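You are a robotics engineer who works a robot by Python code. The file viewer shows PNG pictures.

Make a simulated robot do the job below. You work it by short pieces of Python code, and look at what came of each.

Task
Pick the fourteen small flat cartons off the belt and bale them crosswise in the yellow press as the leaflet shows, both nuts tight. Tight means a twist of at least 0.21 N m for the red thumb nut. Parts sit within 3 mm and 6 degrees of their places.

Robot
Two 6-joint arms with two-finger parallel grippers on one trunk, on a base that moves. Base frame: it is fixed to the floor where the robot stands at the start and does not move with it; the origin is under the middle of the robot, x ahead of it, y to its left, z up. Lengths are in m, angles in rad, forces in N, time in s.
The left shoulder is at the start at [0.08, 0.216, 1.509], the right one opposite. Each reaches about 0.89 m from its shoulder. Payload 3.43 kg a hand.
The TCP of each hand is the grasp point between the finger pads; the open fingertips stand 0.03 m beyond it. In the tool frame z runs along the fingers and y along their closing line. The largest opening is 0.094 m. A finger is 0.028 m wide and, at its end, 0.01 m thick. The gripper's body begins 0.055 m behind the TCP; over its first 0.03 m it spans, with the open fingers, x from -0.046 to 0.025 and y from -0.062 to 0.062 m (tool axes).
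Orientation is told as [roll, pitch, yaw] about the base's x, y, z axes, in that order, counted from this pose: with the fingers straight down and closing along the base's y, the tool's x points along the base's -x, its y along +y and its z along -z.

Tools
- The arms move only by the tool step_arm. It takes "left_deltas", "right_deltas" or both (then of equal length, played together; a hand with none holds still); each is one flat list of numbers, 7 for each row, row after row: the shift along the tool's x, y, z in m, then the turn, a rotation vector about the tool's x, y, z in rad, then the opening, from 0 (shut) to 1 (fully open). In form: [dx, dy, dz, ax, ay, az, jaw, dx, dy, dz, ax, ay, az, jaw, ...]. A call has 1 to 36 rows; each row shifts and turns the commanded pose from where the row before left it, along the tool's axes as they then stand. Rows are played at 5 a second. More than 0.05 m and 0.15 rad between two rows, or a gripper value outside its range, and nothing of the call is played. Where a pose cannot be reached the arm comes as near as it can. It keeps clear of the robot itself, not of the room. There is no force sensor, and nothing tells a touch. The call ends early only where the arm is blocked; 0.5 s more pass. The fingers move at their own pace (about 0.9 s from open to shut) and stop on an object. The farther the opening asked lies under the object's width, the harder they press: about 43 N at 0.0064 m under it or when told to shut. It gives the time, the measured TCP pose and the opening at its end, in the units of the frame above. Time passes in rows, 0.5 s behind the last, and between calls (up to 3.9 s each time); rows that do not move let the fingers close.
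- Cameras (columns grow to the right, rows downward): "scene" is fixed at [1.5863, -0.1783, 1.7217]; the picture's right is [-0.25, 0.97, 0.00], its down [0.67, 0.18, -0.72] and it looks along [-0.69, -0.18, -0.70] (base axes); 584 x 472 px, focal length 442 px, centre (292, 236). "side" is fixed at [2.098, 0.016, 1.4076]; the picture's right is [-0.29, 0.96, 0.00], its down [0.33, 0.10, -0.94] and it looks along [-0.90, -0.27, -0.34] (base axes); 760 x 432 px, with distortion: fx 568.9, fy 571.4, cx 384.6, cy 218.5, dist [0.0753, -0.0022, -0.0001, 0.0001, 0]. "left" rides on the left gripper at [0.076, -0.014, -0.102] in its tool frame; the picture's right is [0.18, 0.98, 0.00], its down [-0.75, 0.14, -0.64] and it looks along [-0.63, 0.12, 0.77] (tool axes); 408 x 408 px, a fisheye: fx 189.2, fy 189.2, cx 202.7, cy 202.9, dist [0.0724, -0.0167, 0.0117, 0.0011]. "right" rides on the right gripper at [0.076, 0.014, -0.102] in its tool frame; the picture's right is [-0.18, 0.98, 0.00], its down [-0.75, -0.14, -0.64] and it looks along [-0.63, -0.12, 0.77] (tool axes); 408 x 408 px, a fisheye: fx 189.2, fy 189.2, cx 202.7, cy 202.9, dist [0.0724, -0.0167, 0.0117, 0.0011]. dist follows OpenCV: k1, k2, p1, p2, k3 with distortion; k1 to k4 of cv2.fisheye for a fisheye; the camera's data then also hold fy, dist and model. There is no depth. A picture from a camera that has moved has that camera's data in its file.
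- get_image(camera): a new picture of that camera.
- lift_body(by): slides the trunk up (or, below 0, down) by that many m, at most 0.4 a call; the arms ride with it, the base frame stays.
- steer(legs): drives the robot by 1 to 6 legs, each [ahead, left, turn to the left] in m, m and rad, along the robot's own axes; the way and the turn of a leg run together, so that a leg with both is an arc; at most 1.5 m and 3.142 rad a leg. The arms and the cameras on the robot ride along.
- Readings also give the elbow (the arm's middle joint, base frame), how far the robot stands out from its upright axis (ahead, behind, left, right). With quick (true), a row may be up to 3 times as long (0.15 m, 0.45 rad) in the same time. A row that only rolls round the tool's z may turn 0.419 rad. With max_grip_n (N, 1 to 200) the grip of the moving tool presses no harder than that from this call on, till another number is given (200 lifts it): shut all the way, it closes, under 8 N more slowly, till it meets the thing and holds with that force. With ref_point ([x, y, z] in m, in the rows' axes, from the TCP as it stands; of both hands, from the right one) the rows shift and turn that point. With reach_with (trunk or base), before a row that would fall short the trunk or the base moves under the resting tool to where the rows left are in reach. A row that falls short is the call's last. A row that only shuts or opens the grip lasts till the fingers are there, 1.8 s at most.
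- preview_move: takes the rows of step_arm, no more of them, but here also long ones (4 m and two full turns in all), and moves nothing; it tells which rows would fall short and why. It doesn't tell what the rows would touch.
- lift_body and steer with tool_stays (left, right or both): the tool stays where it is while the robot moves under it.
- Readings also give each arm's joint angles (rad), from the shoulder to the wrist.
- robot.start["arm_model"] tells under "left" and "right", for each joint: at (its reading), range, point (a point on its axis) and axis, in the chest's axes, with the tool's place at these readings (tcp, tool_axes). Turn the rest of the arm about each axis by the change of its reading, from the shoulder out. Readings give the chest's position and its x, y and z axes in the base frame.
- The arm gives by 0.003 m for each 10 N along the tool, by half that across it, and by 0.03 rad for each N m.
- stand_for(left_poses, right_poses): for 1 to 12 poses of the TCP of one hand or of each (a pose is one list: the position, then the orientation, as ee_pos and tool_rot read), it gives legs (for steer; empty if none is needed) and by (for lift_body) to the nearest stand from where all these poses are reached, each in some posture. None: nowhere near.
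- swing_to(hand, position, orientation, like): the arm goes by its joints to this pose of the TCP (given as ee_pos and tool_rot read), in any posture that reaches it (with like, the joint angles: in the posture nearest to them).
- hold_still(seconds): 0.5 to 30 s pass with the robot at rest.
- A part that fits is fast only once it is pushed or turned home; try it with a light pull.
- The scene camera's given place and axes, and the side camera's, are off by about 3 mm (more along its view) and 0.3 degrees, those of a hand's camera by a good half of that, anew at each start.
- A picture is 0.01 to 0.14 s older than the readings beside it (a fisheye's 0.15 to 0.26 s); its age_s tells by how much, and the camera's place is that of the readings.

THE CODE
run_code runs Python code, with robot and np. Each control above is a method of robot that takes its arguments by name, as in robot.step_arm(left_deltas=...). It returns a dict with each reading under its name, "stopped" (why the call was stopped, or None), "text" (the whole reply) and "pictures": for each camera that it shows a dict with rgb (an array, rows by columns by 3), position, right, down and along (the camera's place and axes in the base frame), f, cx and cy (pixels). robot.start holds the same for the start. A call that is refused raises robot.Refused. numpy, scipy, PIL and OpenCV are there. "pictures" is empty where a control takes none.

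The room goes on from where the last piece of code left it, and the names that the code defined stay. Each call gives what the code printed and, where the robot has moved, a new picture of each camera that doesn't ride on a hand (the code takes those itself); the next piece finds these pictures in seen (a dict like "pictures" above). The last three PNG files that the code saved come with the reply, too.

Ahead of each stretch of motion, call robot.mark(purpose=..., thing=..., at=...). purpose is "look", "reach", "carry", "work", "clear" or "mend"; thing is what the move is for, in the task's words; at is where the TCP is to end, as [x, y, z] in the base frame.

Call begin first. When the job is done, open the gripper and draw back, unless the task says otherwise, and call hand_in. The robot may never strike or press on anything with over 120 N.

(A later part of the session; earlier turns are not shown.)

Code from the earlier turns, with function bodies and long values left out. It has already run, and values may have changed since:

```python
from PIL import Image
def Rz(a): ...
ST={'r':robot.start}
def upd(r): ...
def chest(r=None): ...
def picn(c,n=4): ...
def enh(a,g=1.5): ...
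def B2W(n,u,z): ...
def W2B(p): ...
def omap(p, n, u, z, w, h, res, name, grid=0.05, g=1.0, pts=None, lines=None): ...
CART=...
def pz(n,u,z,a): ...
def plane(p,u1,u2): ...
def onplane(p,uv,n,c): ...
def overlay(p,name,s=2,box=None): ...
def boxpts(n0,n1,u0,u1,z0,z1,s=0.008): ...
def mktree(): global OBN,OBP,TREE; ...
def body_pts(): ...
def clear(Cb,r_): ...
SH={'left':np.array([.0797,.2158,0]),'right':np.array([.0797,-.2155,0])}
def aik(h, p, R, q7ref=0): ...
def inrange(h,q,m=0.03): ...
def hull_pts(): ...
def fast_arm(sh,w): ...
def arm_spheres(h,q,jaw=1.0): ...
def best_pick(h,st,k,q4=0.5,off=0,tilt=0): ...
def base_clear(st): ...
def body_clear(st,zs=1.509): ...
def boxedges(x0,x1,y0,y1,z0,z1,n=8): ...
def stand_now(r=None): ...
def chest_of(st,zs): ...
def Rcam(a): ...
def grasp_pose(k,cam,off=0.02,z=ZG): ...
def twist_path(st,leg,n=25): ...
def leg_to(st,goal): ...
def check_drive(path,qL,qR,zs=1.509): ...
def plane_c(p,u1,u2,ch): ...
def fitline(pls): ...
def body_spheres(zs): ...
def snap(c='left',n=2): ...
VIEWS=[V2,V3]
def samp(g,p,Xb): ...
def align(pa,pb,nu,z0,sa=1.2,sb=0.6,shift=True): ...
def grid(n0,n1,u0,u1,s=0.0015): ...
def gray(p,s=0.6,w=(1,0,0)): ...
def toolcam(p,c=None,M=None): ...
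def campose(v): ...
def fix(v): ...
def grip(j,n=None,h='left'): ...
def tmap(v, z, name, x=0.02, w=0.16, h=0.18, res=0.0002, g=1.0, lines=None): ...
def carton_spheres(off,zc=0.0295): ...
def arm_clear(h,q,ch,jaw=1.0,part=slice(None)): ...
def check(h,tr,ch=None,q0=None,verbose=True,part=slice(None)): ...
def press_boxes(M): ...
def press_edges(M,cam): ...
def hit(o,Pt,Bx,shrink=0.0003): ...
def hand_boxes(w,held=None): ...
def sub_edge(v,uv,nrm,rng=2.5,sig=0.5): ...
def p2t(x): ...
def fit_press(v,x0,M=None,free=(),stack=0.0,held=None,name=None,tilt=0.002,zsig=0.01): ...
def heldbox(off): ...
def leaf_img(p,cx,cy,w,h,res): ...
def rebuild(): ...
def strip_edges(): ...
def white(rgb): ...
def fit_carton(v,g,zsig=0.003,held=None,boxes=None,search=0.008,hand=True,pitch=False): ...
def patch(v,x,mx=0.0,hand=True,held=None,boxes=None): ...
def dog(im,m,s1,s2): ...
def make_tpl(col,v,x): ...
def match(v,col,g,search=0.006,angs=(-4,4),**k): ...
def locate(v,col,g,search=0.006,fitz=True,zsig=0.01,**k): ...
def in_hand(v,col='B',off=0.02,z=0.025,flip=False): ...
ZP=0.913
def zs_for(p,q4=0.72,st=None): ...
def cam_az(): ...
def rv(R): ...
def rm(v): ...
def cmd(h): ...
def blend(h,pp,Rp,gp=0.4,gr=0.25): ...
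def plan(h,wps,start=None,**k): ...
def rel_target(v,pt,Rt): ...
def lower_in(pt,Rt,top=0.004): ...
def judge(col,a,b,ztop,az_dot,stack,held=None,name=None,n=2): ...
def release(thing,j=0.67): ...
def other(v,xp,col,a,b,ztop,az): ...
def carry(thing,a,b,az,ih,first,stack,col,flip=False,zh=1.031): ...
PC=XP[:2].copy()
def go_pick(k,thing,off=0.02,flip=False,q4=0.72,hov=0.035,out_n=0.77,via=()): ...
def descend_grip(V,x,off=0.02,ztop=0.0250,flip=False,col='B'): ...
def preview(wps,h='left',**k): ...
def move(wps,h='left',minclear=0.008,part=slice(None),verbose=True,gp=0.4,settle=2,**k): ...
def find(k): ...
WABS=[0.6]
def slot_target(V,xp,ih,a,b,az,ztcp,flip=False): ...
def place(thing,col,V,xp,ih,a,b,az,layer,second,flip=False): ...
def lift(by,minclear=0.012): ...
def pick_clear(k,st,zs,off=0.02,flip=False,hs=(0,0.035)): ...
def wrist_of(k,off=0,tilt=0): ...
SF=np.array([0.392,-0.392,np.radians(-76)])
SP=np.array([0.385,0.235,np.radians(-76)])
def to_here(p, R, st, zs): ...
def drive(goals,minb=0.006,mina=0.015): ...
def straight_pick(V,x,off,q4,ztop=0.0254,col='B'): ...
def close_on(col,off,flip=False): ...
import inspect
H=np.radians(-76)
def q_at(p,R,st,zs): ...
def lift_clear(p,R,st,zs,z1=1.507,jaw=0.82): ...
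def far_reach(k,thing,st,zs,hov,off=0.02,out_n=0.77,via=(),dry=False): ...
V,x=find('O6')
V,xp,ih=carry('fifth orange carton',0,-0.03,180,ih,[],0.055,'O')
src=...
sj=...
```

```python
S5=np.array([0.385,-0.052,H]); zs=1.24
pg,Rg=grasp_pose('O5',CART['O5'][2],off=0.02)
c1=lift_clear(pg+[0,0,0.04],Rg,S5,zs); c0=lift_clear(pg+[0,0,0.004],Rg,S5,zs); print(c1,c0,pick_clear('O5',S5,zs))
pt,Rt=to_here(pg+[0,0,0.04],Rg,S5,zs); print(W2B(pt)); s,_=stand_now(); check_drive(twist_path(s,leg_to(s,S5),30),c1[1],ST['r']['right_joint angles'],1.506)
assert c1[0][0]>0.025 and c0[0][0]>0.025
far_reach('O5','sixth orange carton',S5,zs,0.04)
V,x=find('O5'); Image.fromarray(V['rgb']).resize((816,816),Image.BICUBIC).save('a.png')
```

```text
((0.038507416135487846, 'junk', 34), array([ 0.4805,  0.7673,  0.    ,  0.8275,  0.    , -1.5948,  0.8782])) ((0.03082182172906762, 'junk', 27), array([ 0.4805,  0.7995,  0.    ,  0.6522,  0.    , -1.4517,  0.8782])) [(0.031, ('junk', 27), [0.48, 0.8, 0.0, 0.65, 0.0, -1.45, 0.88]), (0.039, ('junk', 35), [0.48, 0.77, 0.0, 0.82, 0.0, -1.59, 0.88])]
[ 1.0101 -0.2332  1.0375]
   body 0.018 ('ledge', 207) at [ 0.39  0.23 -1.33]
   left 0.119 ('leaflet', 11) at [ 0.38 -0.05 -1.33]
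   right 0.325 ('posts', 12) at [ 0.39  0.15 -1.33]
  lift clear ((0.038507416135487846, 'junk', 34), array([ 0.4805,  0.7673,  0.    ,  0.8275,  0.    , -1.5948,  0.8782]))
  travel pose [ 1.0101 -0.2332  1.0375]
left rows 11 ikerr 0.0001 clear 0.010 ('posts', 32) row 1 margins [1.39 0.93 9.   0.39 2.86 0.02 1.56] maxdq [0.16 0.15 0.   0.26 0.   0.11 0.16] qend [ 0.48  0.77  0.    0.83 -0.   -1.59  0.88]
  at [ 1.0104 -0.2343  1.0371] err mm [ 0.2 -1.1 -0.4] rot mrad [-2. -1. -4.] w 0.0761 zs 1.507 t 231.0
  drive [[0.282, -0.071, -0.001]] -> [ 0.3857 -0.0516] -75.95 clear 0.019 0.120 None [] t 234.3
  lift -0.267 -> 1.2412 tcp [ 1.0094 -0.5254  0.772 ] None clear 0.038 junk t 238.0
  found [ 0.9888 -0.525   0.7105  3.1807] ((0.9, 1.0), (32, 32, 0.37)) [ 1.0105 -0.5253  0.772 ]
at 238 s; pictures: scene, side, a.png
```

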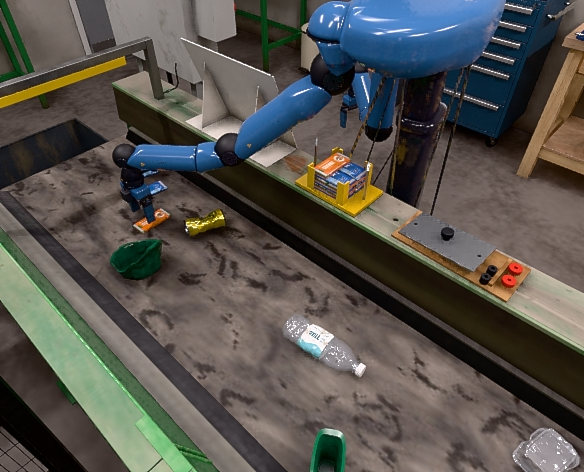

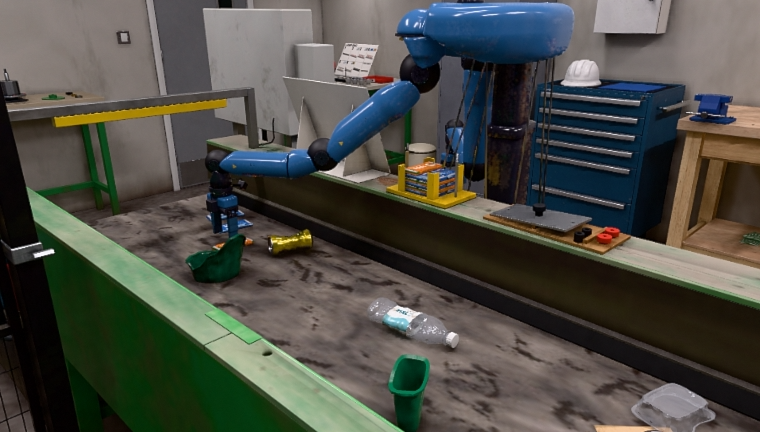

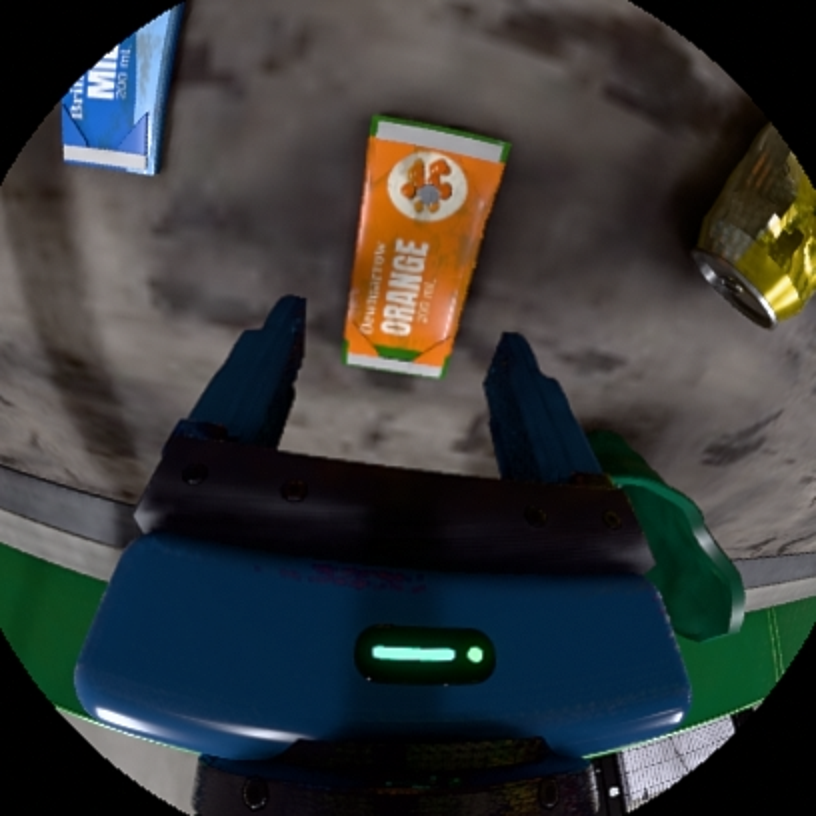

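```python
ih=descend_grip(V,x,off=0.02,col='O')
robot.mark(purpose='carry',thing='sixth orange carton',at=[float(x) for x in B2W(PC[0]+0.02,PC[1]+0.03,ZP+0.066+0.033)])
lift(1.508-chest()[0][2]); drive([np.array(SP)])
V,xp,ih=carry('sixth orange carton',0,0.03,180,ih,[],0.055,'O')
```

```text
at [ 1.0083 -0.5245  0.7348] err mm [-0.1 -1.  -0.5] rot mrad [-2.  1.  1.] w 0.0732 zs 1.2412 t 239.6
  grip 0.0543 [ 1.0083 -0.5248  0.7349] None t 242.0
  in hand (array([ 0.0198, -0.0001,  0.0254]), -0.11, ((0.88, 0.98), (31, 32, 0.35)))
  lift 0.267 -> 1.5056 tcp [ 1.0081 -0.5241  1.0019] None clear 0.041 junk t 246.0
  drive [[-0.279, 0.07, -0.001]] -> [0.3859 0.2391] -75.85 clear 0.019 0.124 None [] t 248.5
left rows 12 ikerr 0.0001 clear 0.006 ('posts', 41) row 10 margins [1.38 0.76 9.   0.24 2.86 0.02 1.56] maxdq [0.19 0.16 0.   0.3  0.   0.13 0.19] qend [-0.12 -0.39  0.    2.33 -0.   -1.94  1.44]
  at [0.64   0.0073 1.0308] err mm [-1.6 -2.5 -0.2] rot mrad [-1. -2.  2.] w 0.0544 zs 1.506 t 251.5
  (array([ 0.0198, -0.0002,  0.0251]), -0.08, ((0.87, 0.98), (32, 32, 0.28))) 
  press [ 0.6243 -0.0215  0.9118 -0.0006  0.0006 -0.0014] (177, 0.17, 0.92) [0.6409 0.0077 1.0312]
at 251 s; pictures: scene, side, a.png
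```

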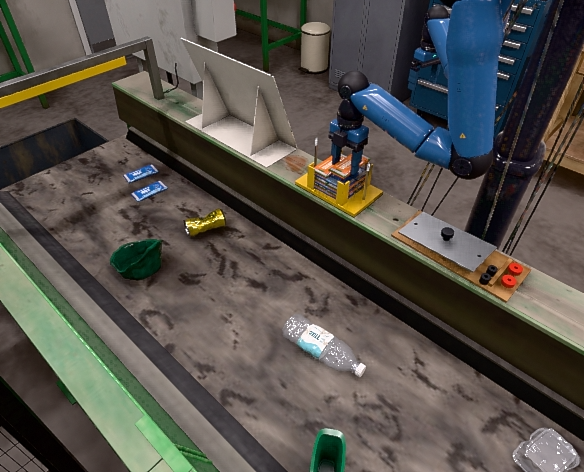

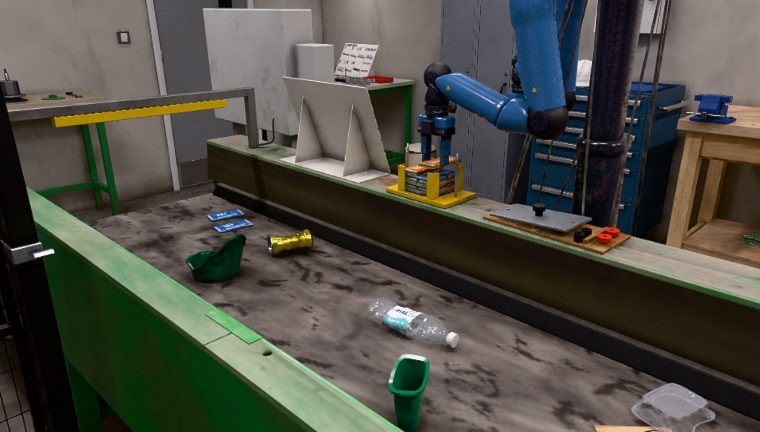

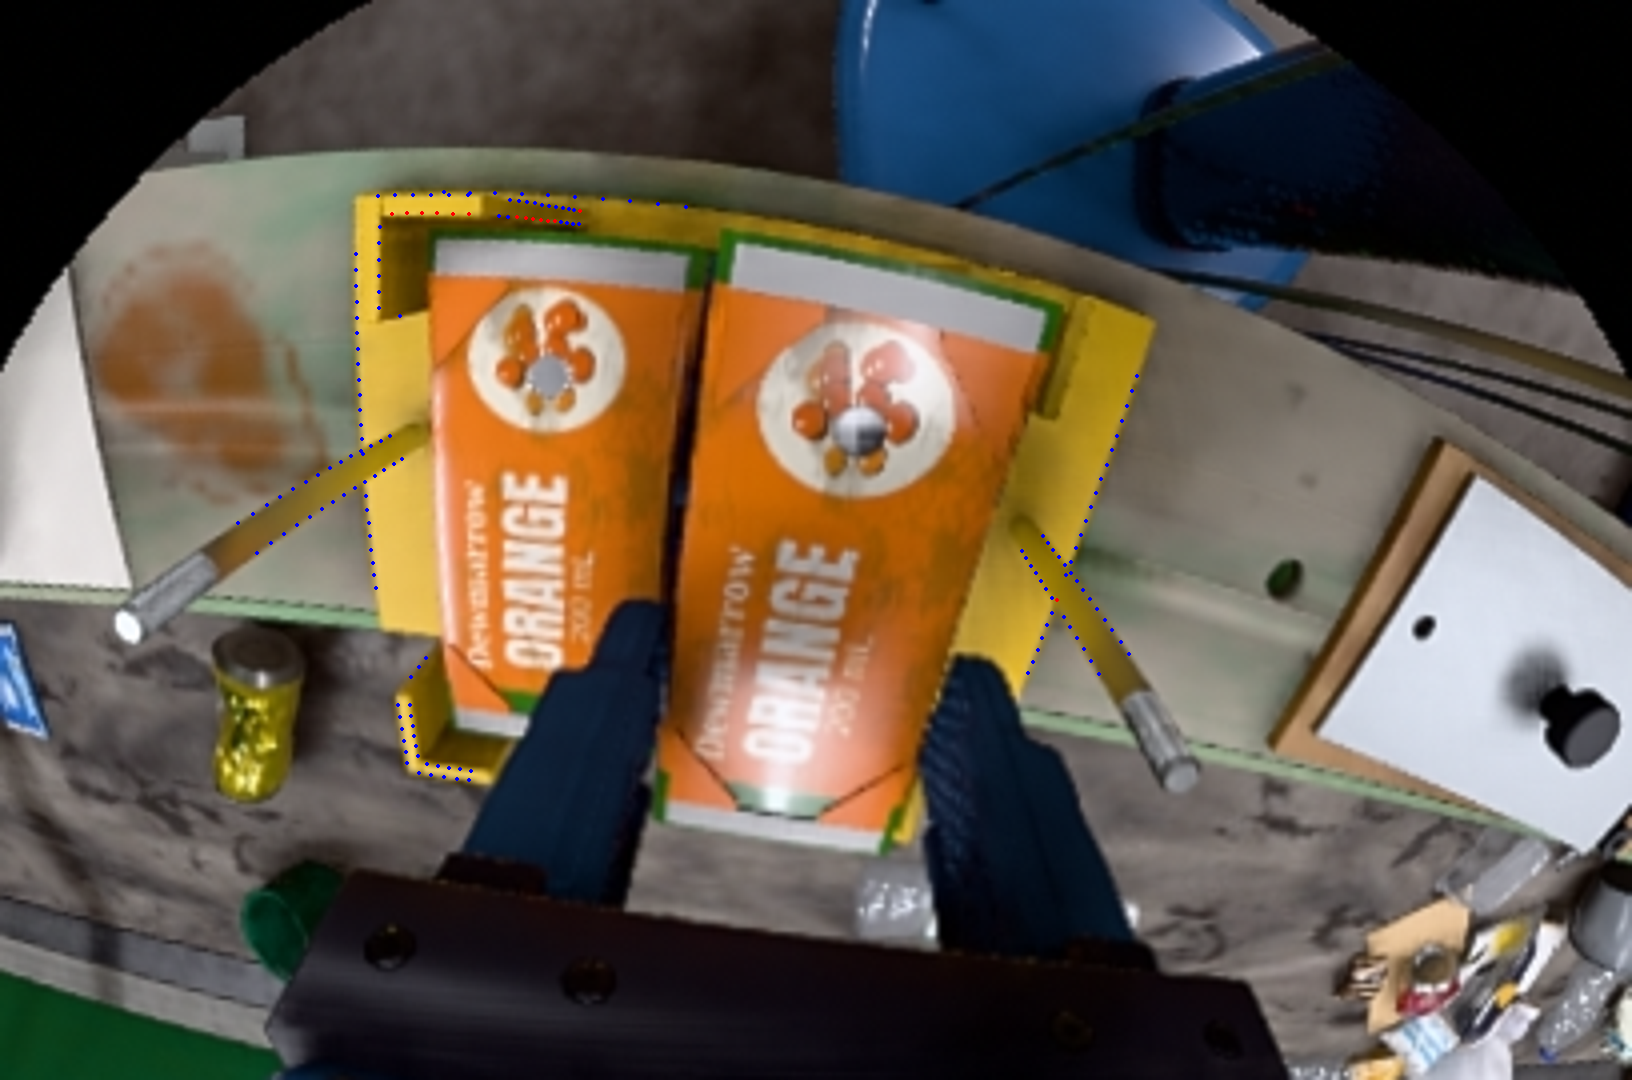

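```python
x0=xp.copy(); x0[2]=0.9128
for _ in range(2):
    xp2,q=fit_press(V,x0,held=heldbox(ih[0][0]),stack=0.066); print(xp2,q); x0=xp2
WABS[0]=0.1
v,xq=place('sixth orange carton','O',V,xp2,ih,0,0.03,180,6,True)
```

```text
[ 0.6243 -0.0215  0.9118 -0.0006  0.0006 -0.0014] (177, 0.17, 0.92)
[ 0.6243 -0.0215  0.9118 -0.0006  0.0006 -0.0014] (177, 0.17, 0.92)
  rel-abs mm [ 2.6 -0.2 -1.4]
  delta [ 0.003   0.0011 -0.0199]
  at [0.6431 0.0074 1.0123] err mm [-0.8 -2.5  1.3] rot mrad [-1. -2.  1.] w 0.0544 zs 1.506 t 252.5
  press [ 0.6232 -0.0209  0.9124] (215, 0.16, 0.98) | carton off mm [ 0.6 -0.8] top 73.9 yaw 0.05 ((0.86, 0.98), (32, 32, 0.27)) tips 69.2
  grip 0.0634 [0.643  0.0073 1.012 ] None t 253.3
  press [ 0.6233 -0.021   0.9121] (218, 0.16, 0.96) | carton off mm [ 0.4 -0.9] top 66.7 yaw -0.07 ((0.87, 1.0), (31, 32, 0.35)) tips 69.2
  neighbour off mm [-0.  -0.4] top 66.0 yaw 0.22 ((0.88, 0.74), (6, 32, 0.34))
at 253 s; pictures: scene, side, a.png
```

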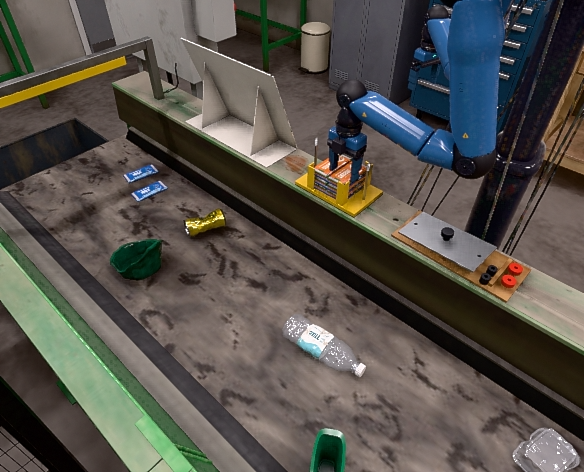

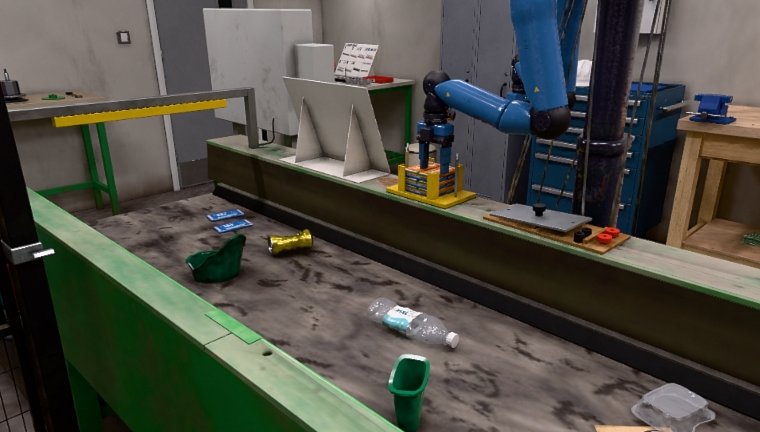

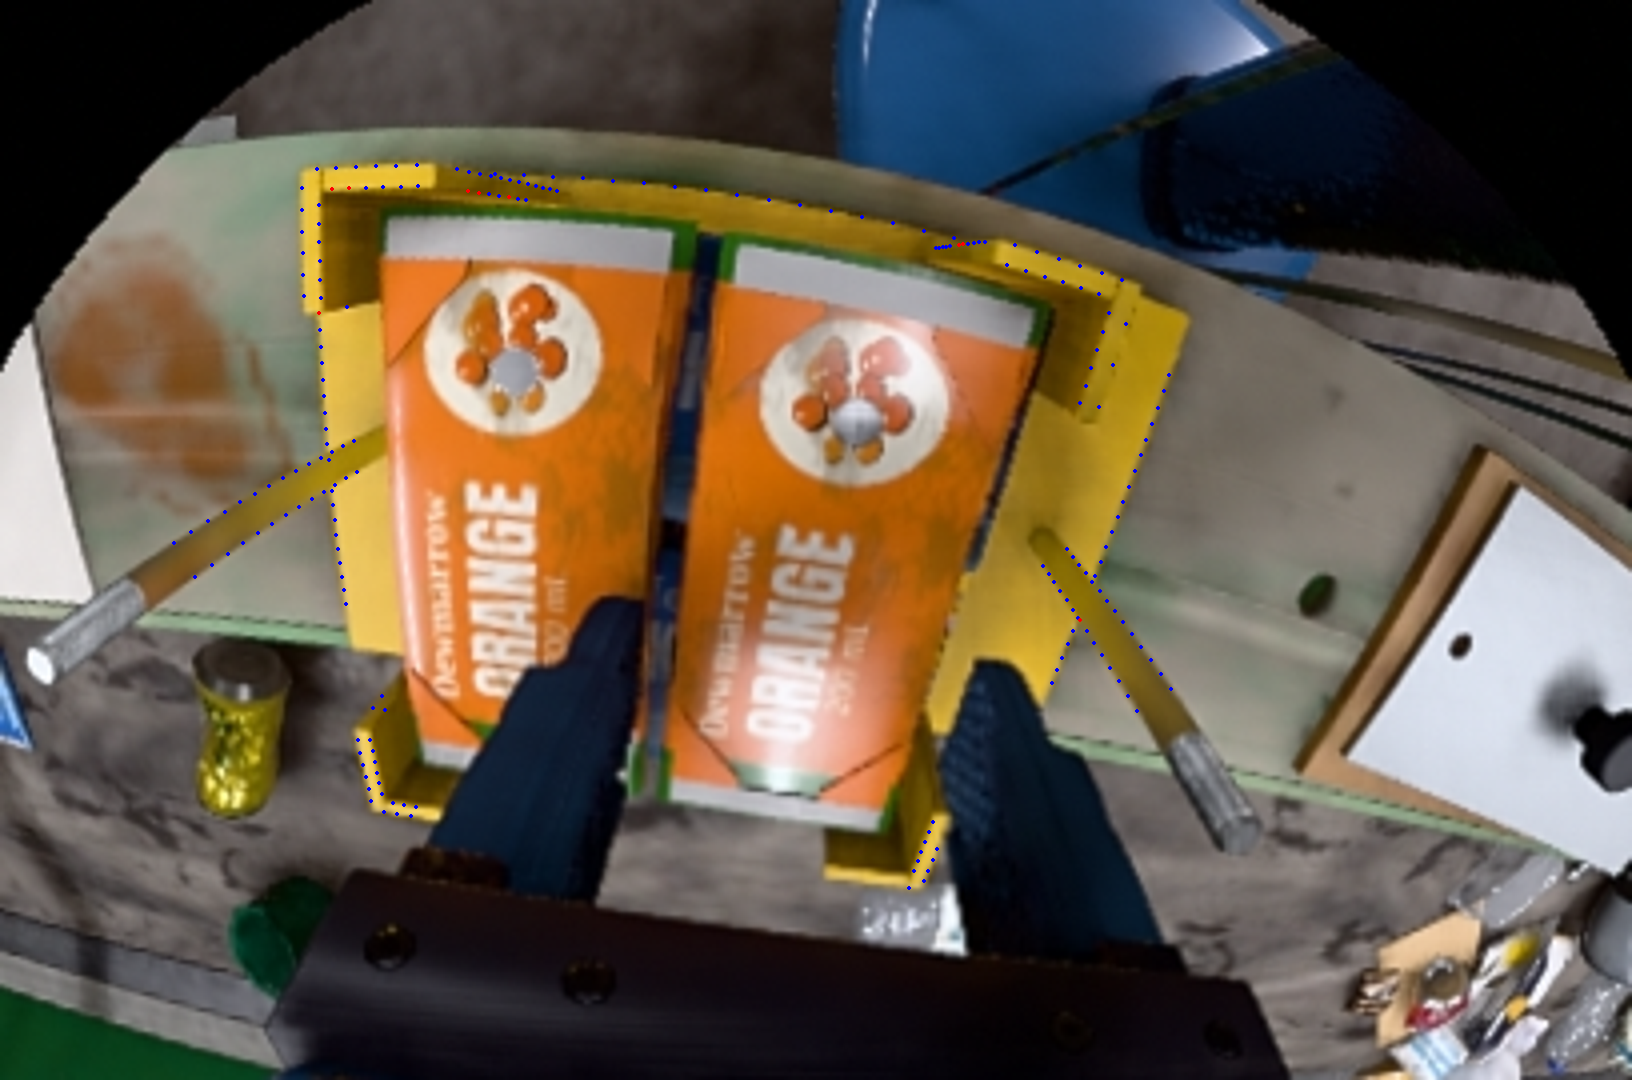

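```python
print(SF if 'SF' in globals() else None, SP)
SFv=np.array([0.392,-0.392,H]); s0,_=stand_now(); path=twist_path(s0,leg_to(s0,SFv),40)
for k in ('B7','B8'):
    pg,Rg=grasp_pose(k,CART[k][2],off=0.025,z=0.736); print(k,W2B(pg))
    for q4 in (0.42,0.46,0.5):
        zs=zs_for(pg,q4,SFv); q=q_at(pg,Rg,SFv,zs); print('  q4',q4,'zs %.3f'%zs,arm_clear('left',q,chest_of(SFv,zs),0.8),q.round(2))
    for z in (0.76,0.77,0.785,0.80,0.82,0.85,0.9):
        p=pg.copy(); p[2]=z; q=q_at(p,Rg,SFv,1.507)
        if q is None: print('  z',z,'no'); continue
        print('  z',z,'at SF',arm_clear('left',q,chest_of(SFv,1.507),0.82),'drive',min(arm_clear('left',q,chest_of(s,1.507),0.82) for s in path),q.round(2))
```

```text
[ 0.392  -0.392  -1.3265] [ 0.385   0.235  -1.3265]
B7 [ 0.9262 -0.6729  0.736 ]
  q4 0.42 zs 1.493 (0.04975523204965811, 'leaflet', 11) [ 0.63  0.43  0.    0.42  0.   -0.85  0.58]
  q4 0.46 zs 1.491 (0.044955728001205994, 'leaflet', 10) [ 0.63  0.41  0.    0.46  0.   -0.87  0.58]
  q4 0.5 zs 1.489 (0.039781854731343574, 'leaflet', 10) [ 0.63  0.4   0.    0.5   0.   -0.9   0.58]
  z 0.76 at SF (0.03735460909093387, 'leaflet', 11) drive (-0.006090882033084604, 'junk', 35) [ 0.63  0.36  0.    0.58  0.   -0.94  0.58]
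  z 0.77 at SF (0.026145870755737904, 'leaflet', 11) drive (-0.007343538708303634, 'junk', 35) [ 0.63  0.32  0.    0.7   0.   -1.01  0.58]
  z 0.785 at SF (0.014126978684348854, 'leaflet', 11) drive (-0.007182057926709108, 'junk', 32) [ 0.63  0.27  0.    0.83  0.   -1.1   0.58]
  z 0.8 at SF (0.005192266677777176, 'leaflet', 11) drive (0.003188039522660238, 'leaflet', 11) [ 0.63  0.24  0.    0.93  0.   -1.17  0.58]
  z 0.82 at SF (-0.003895337950157493, 'leaflet', 11) drive (-0.005809832513521622, 'leaflet', 11) [ 0.63  0.2   0.    1.05  0.   -1.25  0.58]
  z 0.85 at SF (-0.013498471859407536, 'leaflet', 11) drive (-0.01536803360523243, 'leaflet', 11) [ 0.63  0.16  0.    1.21  0.   -1.37  0.58]
  z 0.9 at SF (-0.02244710571599633, 'leaflet', 11) drive (-0.024312042171157167, 'leaflet', 11) [ 0.63  0.13  0.    1.41  0.   -1.54  0.58]
B8 [ 0.8862 -0.7899  0.736 ]
  q4 0.42 zs 1.445 (0.026631796508290714, 'leaflet', 10) [ 0.37  0.54  0.    0.42  0.   -0.96  0.76]
  q4 0.46 zs 1.443 (0.023073714174248194, 'leaflet', 10) [ 0.37  0.52  0.    0.46  0.   -0.98  0.76]
  q4 0.5 zs 1.440 (0.019771982678817565, 'leaflet', 9) [ 0.37  0.51  0.    0.5   0.   -1.01  0.76]
  z 0.76 no
  z 0.77 no
  z 0.785 no
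  z 0.8 at SF (0.05034500203492347, 'leaflet', 12) drive (0.005170496734117779, 'junk', 32) [ 0.37  0.53  0.    0.45  0.   -0.98  0.76]
  z 0.82 at SF (0.02984718289267453, 'leaflet', 11) drive (0.025160990706154136, 'junk', 32) [ 0.37  0.43  0.    0.7   0.   -1.13  0.76]
  z 0.85 at SF (0.01465749177709124, 'leaflet', 11) drive (0.01251862580019078, 'leaflet', 11) [ 0.37  0.37  0.    0.91  0.   -1.28  0.76]
  z 0.9 at SF (0.002362799241301415, 'leaflet', 11) drive (0.0003560491341512567, 'leaflet', 11) [ 0.37  0.31  0.    1.16  0.   -1.47  0.76]
at 253 s; pictures: none, as the robot has not moved
```

```python
shF=Rz(H)@SH['left']+[SFv[0],SFv[1],0]
def radial(k,r,z):
    pg,Rg=grasp_pose(k,CART[k][2],off=0.025,z=0.736); b=W2B(pg); d=(b-shF)[:2]; d/=np.linalg.norm(d); return B2W(*(shF[:2]+r*d),z),Rg
for k in('B7','B8'):
    print(k,np.linalg.norm((W2B(grasp_pose(k,CART[k][2],off=0.025)[0])-shF)[:2]))
    for r in (0.44,0.47,0.5,0.53):
        o=[]
        for z in (0.80,0.82,0.84,0.86,0.88,0.92):
            p,R=radial(k,r,z); q=q_at(p,R,SFv,1.507)
            o.append(None if q is None else (z,round(q[3],2),)+(lambda c:(round(c[0],3),c[1][:4]))(min(arm_clear('left',q,chest_of(s,1.507),0.82) for s in path)))
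        print('  r',r,o)
```

```text
B7 0.39845573665742456
  r 0.44 [(0.8, np.float64(0.66), 0.005, 'junk'), (0.82, np.float64(0.83), 0.025, 'junk'), (0.84, np.float64(0.96), 0.023, 'leaf'), (0.86, np.float64(1.07), 0.016, 'leaf'), (0.88, np.float64(1.16), 0.011, 'leaf'), (0.92, np.float64(1.32), 0.005, 'leaf')]
  r 0.47 [None, (0.82, np.float64(0.57), 0.027, 'junk'), (0.84, np.float64(0.76), 0.046, 'junk'), (0.86, np.float64(0.9), 0.045, 'leaf'), (0.88, np.float64(1.01), 0.037, 'leaf'), (0.92, np.float64(1.19), 0.029, 'leaf')]
  r 0.5 [None, None, (0.84, np.float64(0.41), 0.036, 'junk'), (0.86, np.float64(0.66), 0.048, 'junk'), (0.88, np.float64(0.81), 0.063, 'junk'), (0.92, np.float64(1.03), 0.056, 'leaf')]
  r 0.53 [None, None, None, None, (0.88, np.float64(0.49), 0.053, 'junk'), (0.92, np.float64(0.82), 0.082, 'gant')]
B8 0.45770128188492154
  r 0.44 [(0.8, np.float64(0.66), 0.005, 'junk'), (0.82, np.float64(0.83), 0.01, 'leaf'), (0.84, np.float64(0.96), 0.002, 'leaf'), (0.86, np.float64(1.07), -0.004, 'leaf'), (0.88, np.float64(1.16), -0.008, 'leaf'), (0.92, np.float64(1.32), -0.013, 'leaf')]
  r 0.47 [None, (0.82, np.float64(0.57), 0.025, 'junk'), (0.84, np.float64(0.76), 0.029, 'leaf'), (0.86, np.float64(0.9), 0.02, 'leaf'), (0.88, np.float64(1.01), 0.013, 'leaf'), (0.92, np.float64(1.19), 0.006, 'leaf')]
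  r 0.5 [None, None, (0.84, np.float64(0.41), 0.02, 'gant'), (0.86, np.float64(0.66), 0.016, 'gant'), (0.88, np.float64(0.81), 0.016, 'gant'), (0.92, np.float64(1.03), 0.016, 'gant')]
  r 0.53 [None, None, None, None, (0.88, np.float64(0.49), -0.008, 'gant'), (0.92, np.float64(0.82), -0.008, 'gant')]
at 253 s; pictures: none, as the robot has not moved
```

```python
def far_go(k,thing,r,z):
    ptv,Rg=radial(k,r,z); q=q_at(ptv,Rg,SFv,1.507); s0,_=stand_now(); path=twist_path(s0,leg_to(s0,SFv),40)
    c=min(arm_clear('left',q,chest_of(s,1.507),0.82) for s in path); print('  drive clear',c); assert c[0]>0.025
    pt,Rt=to_here(ptv,Rg,SFv,1.507); b=W2B(cmd('left')[0]); bt=W2B(pt); print('  travel pose',bt)
    robot.mark(purpose='reach',thing=thing,at=[float(x) for x in grasp_pose(k,CART[k][2],off=0.025)[0]])
    zt=min(1.034,max(1.027,b[2]+0.02))
    move([dict(p=B2W(b[0],b[1],zt),r=0.012),dict(p=B2W(0.78,b[1],zt+.002),r=0.06),dict(p=pt,R=Rt,j=0.82)],minclear=0.003,settle=0)
    drive([SFv]); upd(robot.hold_still(seconds=0.5)); return find(k)
V,x=far_go('B7','seventh blue carton',0.48,0.865); Image.fromarray(V['rgb']).resize((816,816),Image.BICUBIC).save('a.png')
pt,Rt,dz=straight_pick(V,x,0.025,0.45); print(W2B(pt))
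tr=plan('left',[dict(p=pt+[0,0,dz],R=Rt,j=0.78)]); Q,E,cl=check('left',tr)
```

```text
drive clear (0.05306889182736094, 'leaflet', 11)
  travel pose [ 0.9829 -0.0953  0.864 ]
left rows 11 ikerr 0.0001 clear 0.012 ('posts', 35) row 1 margins [1.24 0.76 9.   0.24 2.86 0.04 1.6 ] maxdq [0.2  0.13 0.   0.27 0.   0.14 0.2 ] qend [ 0.63  0.43  0.    0.86 -0.   -1.29  0.58]
  at [ 0.9829 -0.0955  0.8657] err mm [-0.  -0.2  1.7] rot mrad [-5.  4.  1.] w 0.0762 zs 1.5065 t 256.1
  drive [[0.611, -0.147, -0.002]] -> [ 0.3915 -0.3884] -76.15 clear 0.012 0.052 None [] t 261.5
  found [ 0.9027 -0.6718  0.7103  3.0229] ((0.88, 1.0), (32, 28, 0.27)) [ 0.987  -0.7219  0.865 ]
  dz 0.021999142795856574
[ 0.9256 -0.6771  0.7334]
left rows 4 ikerr 0.0001 clear 0.042 ('leaflet', 11) row 1 margins [1.24 1.55 9.   0.41 2.86 0.77 2.41] maxdq [0.01 0.03 0.   0.15 0.   0.14 0.01] qend [ 0.62  0.43  0.    0.45 -0.   -0.88  0.59]
at 262 s; pictures: scene, side, a.png
```

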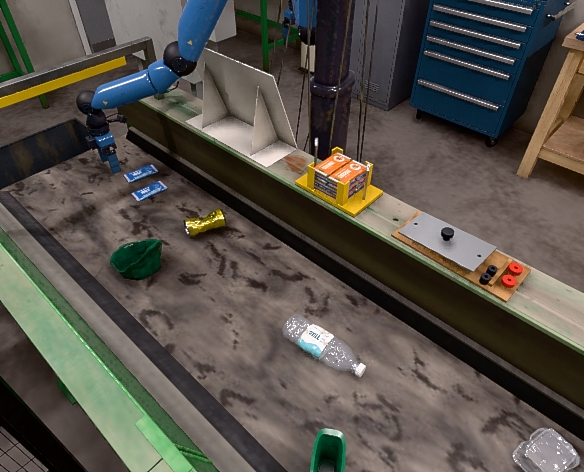

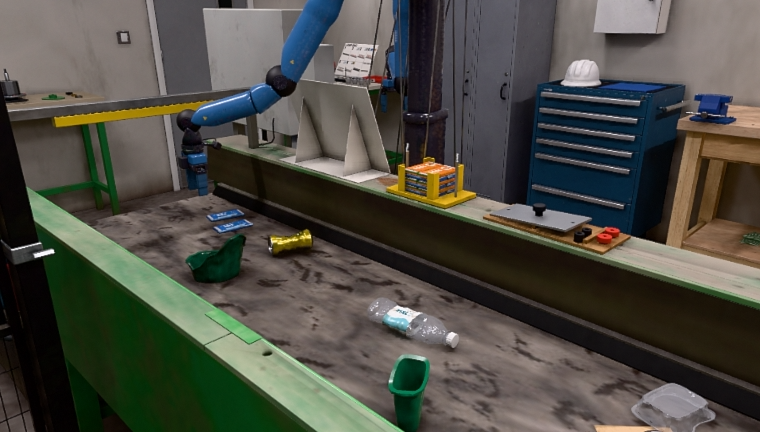

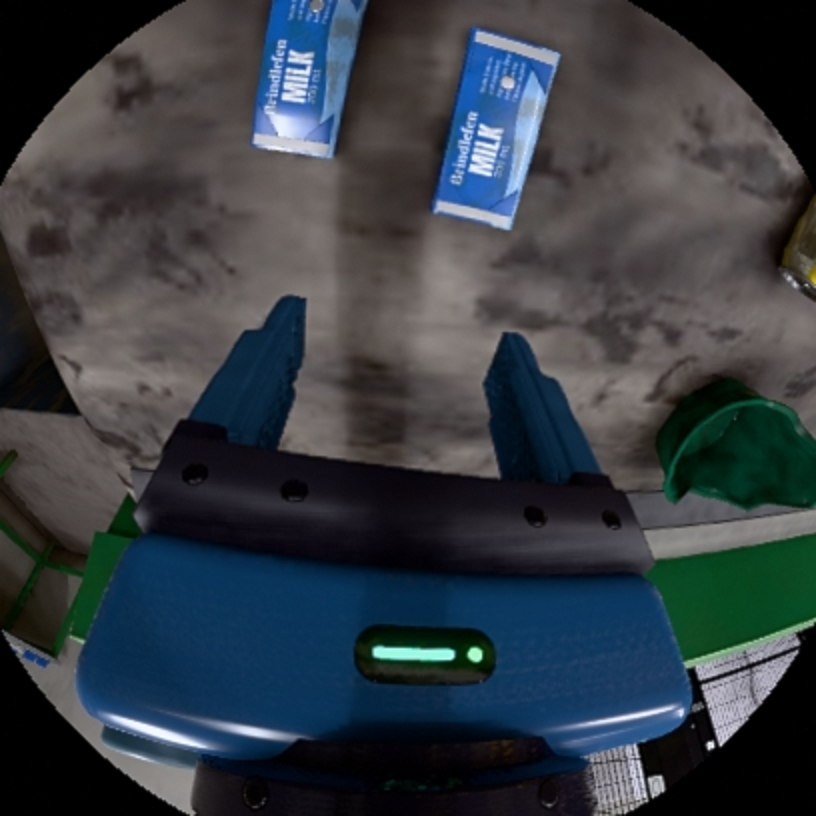

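```python
move([dict(p=pt+[0,0,dz],R=Rt,j=0.78,v=0.7)],minclear=0.02)
v=snap(); ih=in_hand(v,'B',0.025,z=0.0254+dz); print(ih,W2B(campose(v)[0]))
```

```text
left rows 5 ikerr 0.0001 clear 0.042 ('leaflet', 11) row 2 margins [1.24 1.54 9.   0.41 2.86 0.76 2.41] maxdq [0.01 0.02 0.   0.13 0.   0.12 0.01] qend [ 0.62  0.43  0.    0.45 -0.   -0.88  0.59]
  at [ 0.9241 -0.6754  0.7572] err mm [-1.5  1.7  1.8] rot mrad [ 1.  6. -3.] w 0.0737 zs 1.5057 t 263.8
(array([0.024 , 0.0008, 0.0477]), 0.39, ((0.86, 1.0), (32, 31, 0.27))) [ 0.9246 -0.6741  0.7592]
at 264 s; pictures: scene, side
```

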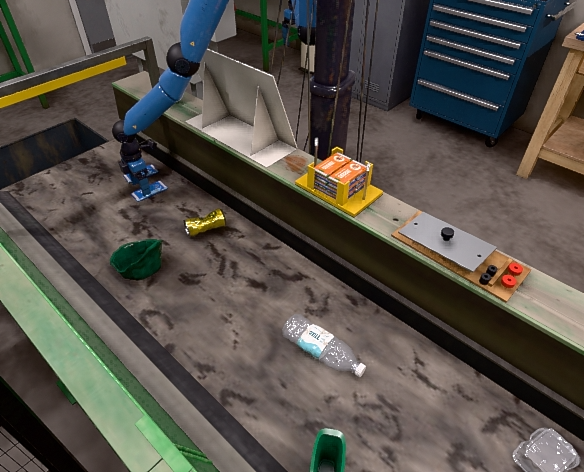

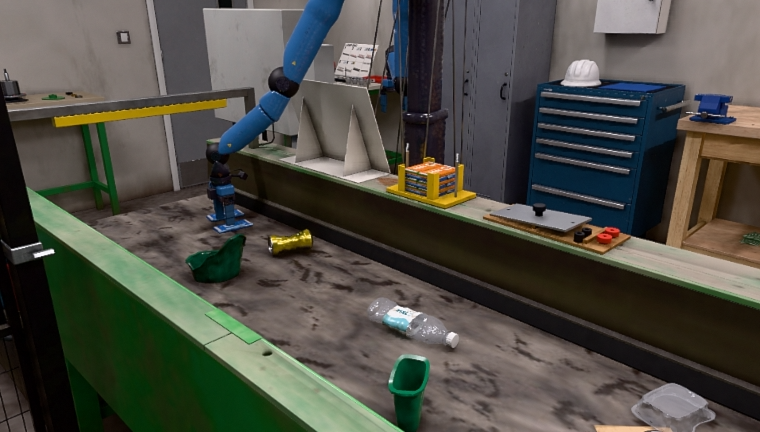

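```python
def far_back(k,thing,r,z,a):
    robot.mark(purpose='carry',thing=thing,at=[float(x) for x in B2W(PC[0]+a,PC[1]-0.025,ZP+0.077+0.026)])
    lift(1.508-chest()[0][2]); ptv,Rg=radial(k,r,z)
    move([dict(p=ptv)],minclear=0.02,settle=0); drive([np.array(SP)],mina=0.012)
lift(-(ih[0][2]-0.0252)); upd(robot.hold_still(seconds=0.5))
ih=in_hand(snap(),'B',0.025); print(ih); assert 0.0235<ih[0][2]<0.0272
ih=close_on('B',0.025)
far_back('B7','seventh blue carton',0.48,0.875,-0.03)
V,xp,ih=carry('seventh blue carton',-0.03,0,90,ih,[],0.066,'B')
```

```text
lift -0.023 -> 1.4823 tcp [ 0.9252 -0.6756  0.7342] None clear 0.036 leaflet t 264.8
(array([0.0245, 0.0013, 0.0255]), 0.29, ((0.86, 1.0), (30, 27, 0.29)))
  grip 0.0544 [ 0.925  -0.6756  0.7347] None t 267.4
  in hand (array([ 0.0248, -0.0001,  0.0261]), -0.27, ((0.87, 0.98), (32, 31, 0.32)))
  lift 0.026 -> 1.5081 tcp [ 0.9244 -0.6759  0.7604] None clear 0.035 leaflet t 268.4
left rows 4 ikerr 0.0001 clear 0.039 ('leaflet', 11) row 0 margins [1.24 1.53 9.   0.6  2.86 0.68 2.42] maxdq [0.   0.03 0.   0.14 0.   0.14 0.  ] qend [ 0.63  0.43  0.    0.89  0.   -1.32  0.58]
  at [ 0.9898 -0.7243  0.8751] err mm [1.1 1.  0.1] rot mrad [2. 2. 5.] w 0.0544 zs 1.5082 t 269.8
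  drive [[-0.606, 0.144, 0.003]] -> [0.385  0.2321] -75.79 clear 0.014 0.050 None [] t 273.5
left rows 15 ikerr 0.0000 clear 0.006 ('posts', 59) row 12 margins [1.25 0.9  9.   0.35 2.86 0.03 2.48] maxdq [0.18 0.08 0.   0.17 0.   0.09 0.18] qend [-0.33 -0.25  0.    2.22 -0.   -1.97  0.09]
  at [ 0.5932 -0.0444  1.0306] err mm [ 1.5  0.6 -0.4] rot mrad [-1.  2.  9.] w 0.0544 zs 1.5085 t 277.0
  (array([ 0.0249, -0.0002,  0.0254]), -0.2, ((0.87, 0.98), (26, 32, 0.27))) 
  press [ 0.6235 -0.0218  0.9126  0.0005  0.0002  0.0033] (115, 0.17, 0.97) [ 0.593  -0.0445  1.0313]
at 277 s; pictures: scene, side, a.png
```

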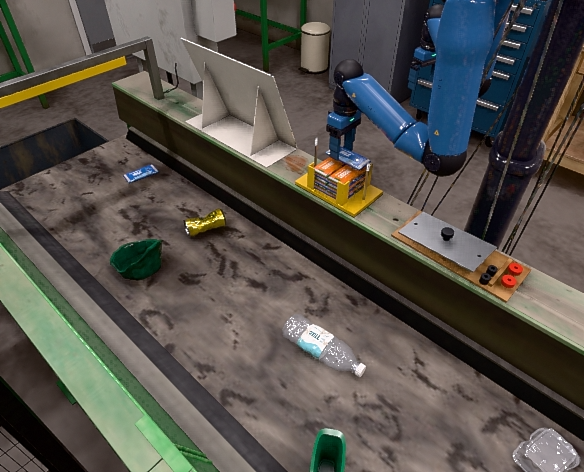

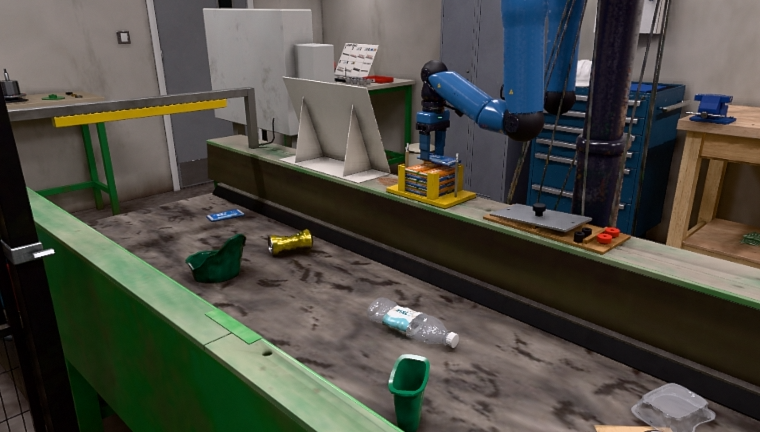

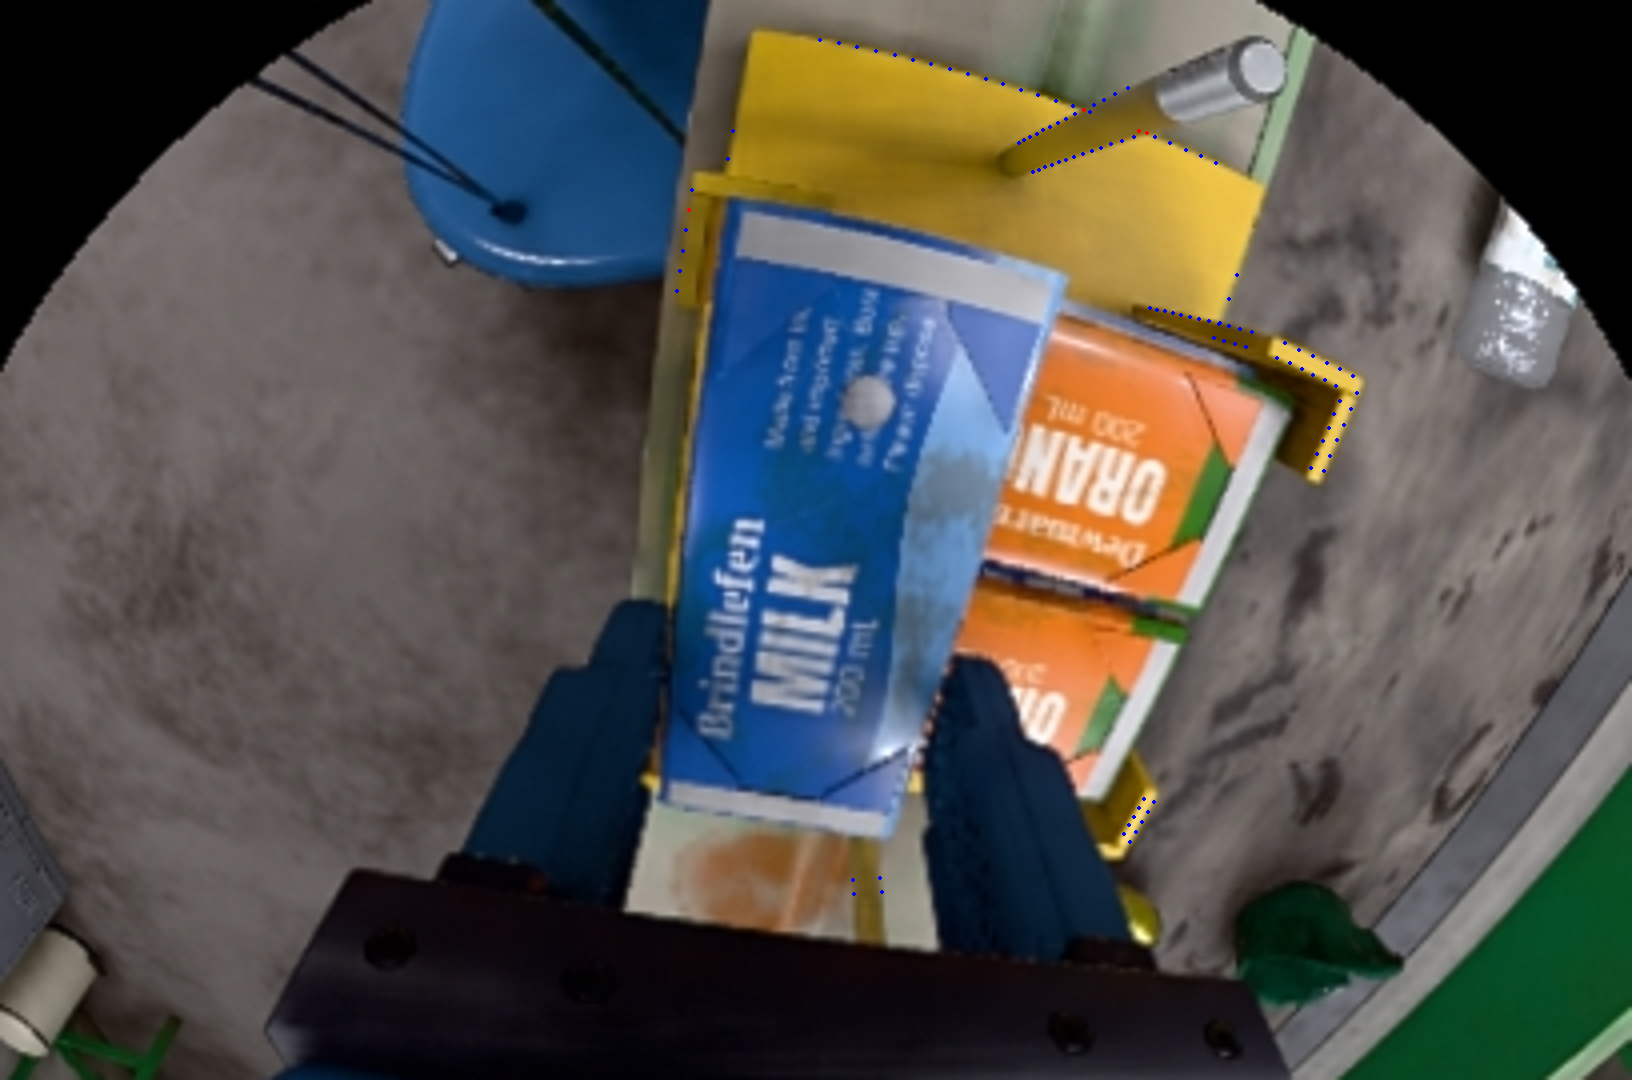

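```python
def lower_in(pt,Rt,top=0.002):
    pm,_=cmd('left'); lat=np.linalg.norm((pt-pm)[:2])
    move([dict(p=[pt[0],pt[1],pm[2]-top],R=Rt,r=0.002,v=0.12 if lat>0.002 else 0.2),dict(p=pt,v=0.2)],minclear=-0.004,verbose=False,gp=0.2)
v,xq=place('seventh blue carton','B',V,xp,ih,-0.03,0,90,7,False)
```

```text
rel-abs mm [ 1.1 -1.8 -0.9]
  delta [ 0.0008 -0.002  -0.0155]
  at [ 0.5928 -0.0487  1.0156] err mm [-0.2 -1.9  0.2] rot mrad [-1.  4.  8.] w 0.0544 zs 1.5085 t 278.0
  press [ 0.6245 -0.0208  0.9127] (130, 0.18, 0.95) | carton off mm [-0.1 -1.4] top 77.1 yaw 0.44 ((0.88, 0.98), (30, 32, 0.34)) tips 73.0
  grip 0.0636 [ 0.5929 -0.0489  1.0153] None t 278.8
  press [ 0.6247 -0.0208  0.9123] (128, 0.14, 0.95) | carton off mm [-0.3 -1.4] top 77.1 yaw 0.27 ((0.89, 1.0), (29, 32, 0.25)) tips 73.0
at 279 s; pictures: scene, side, a.png
```

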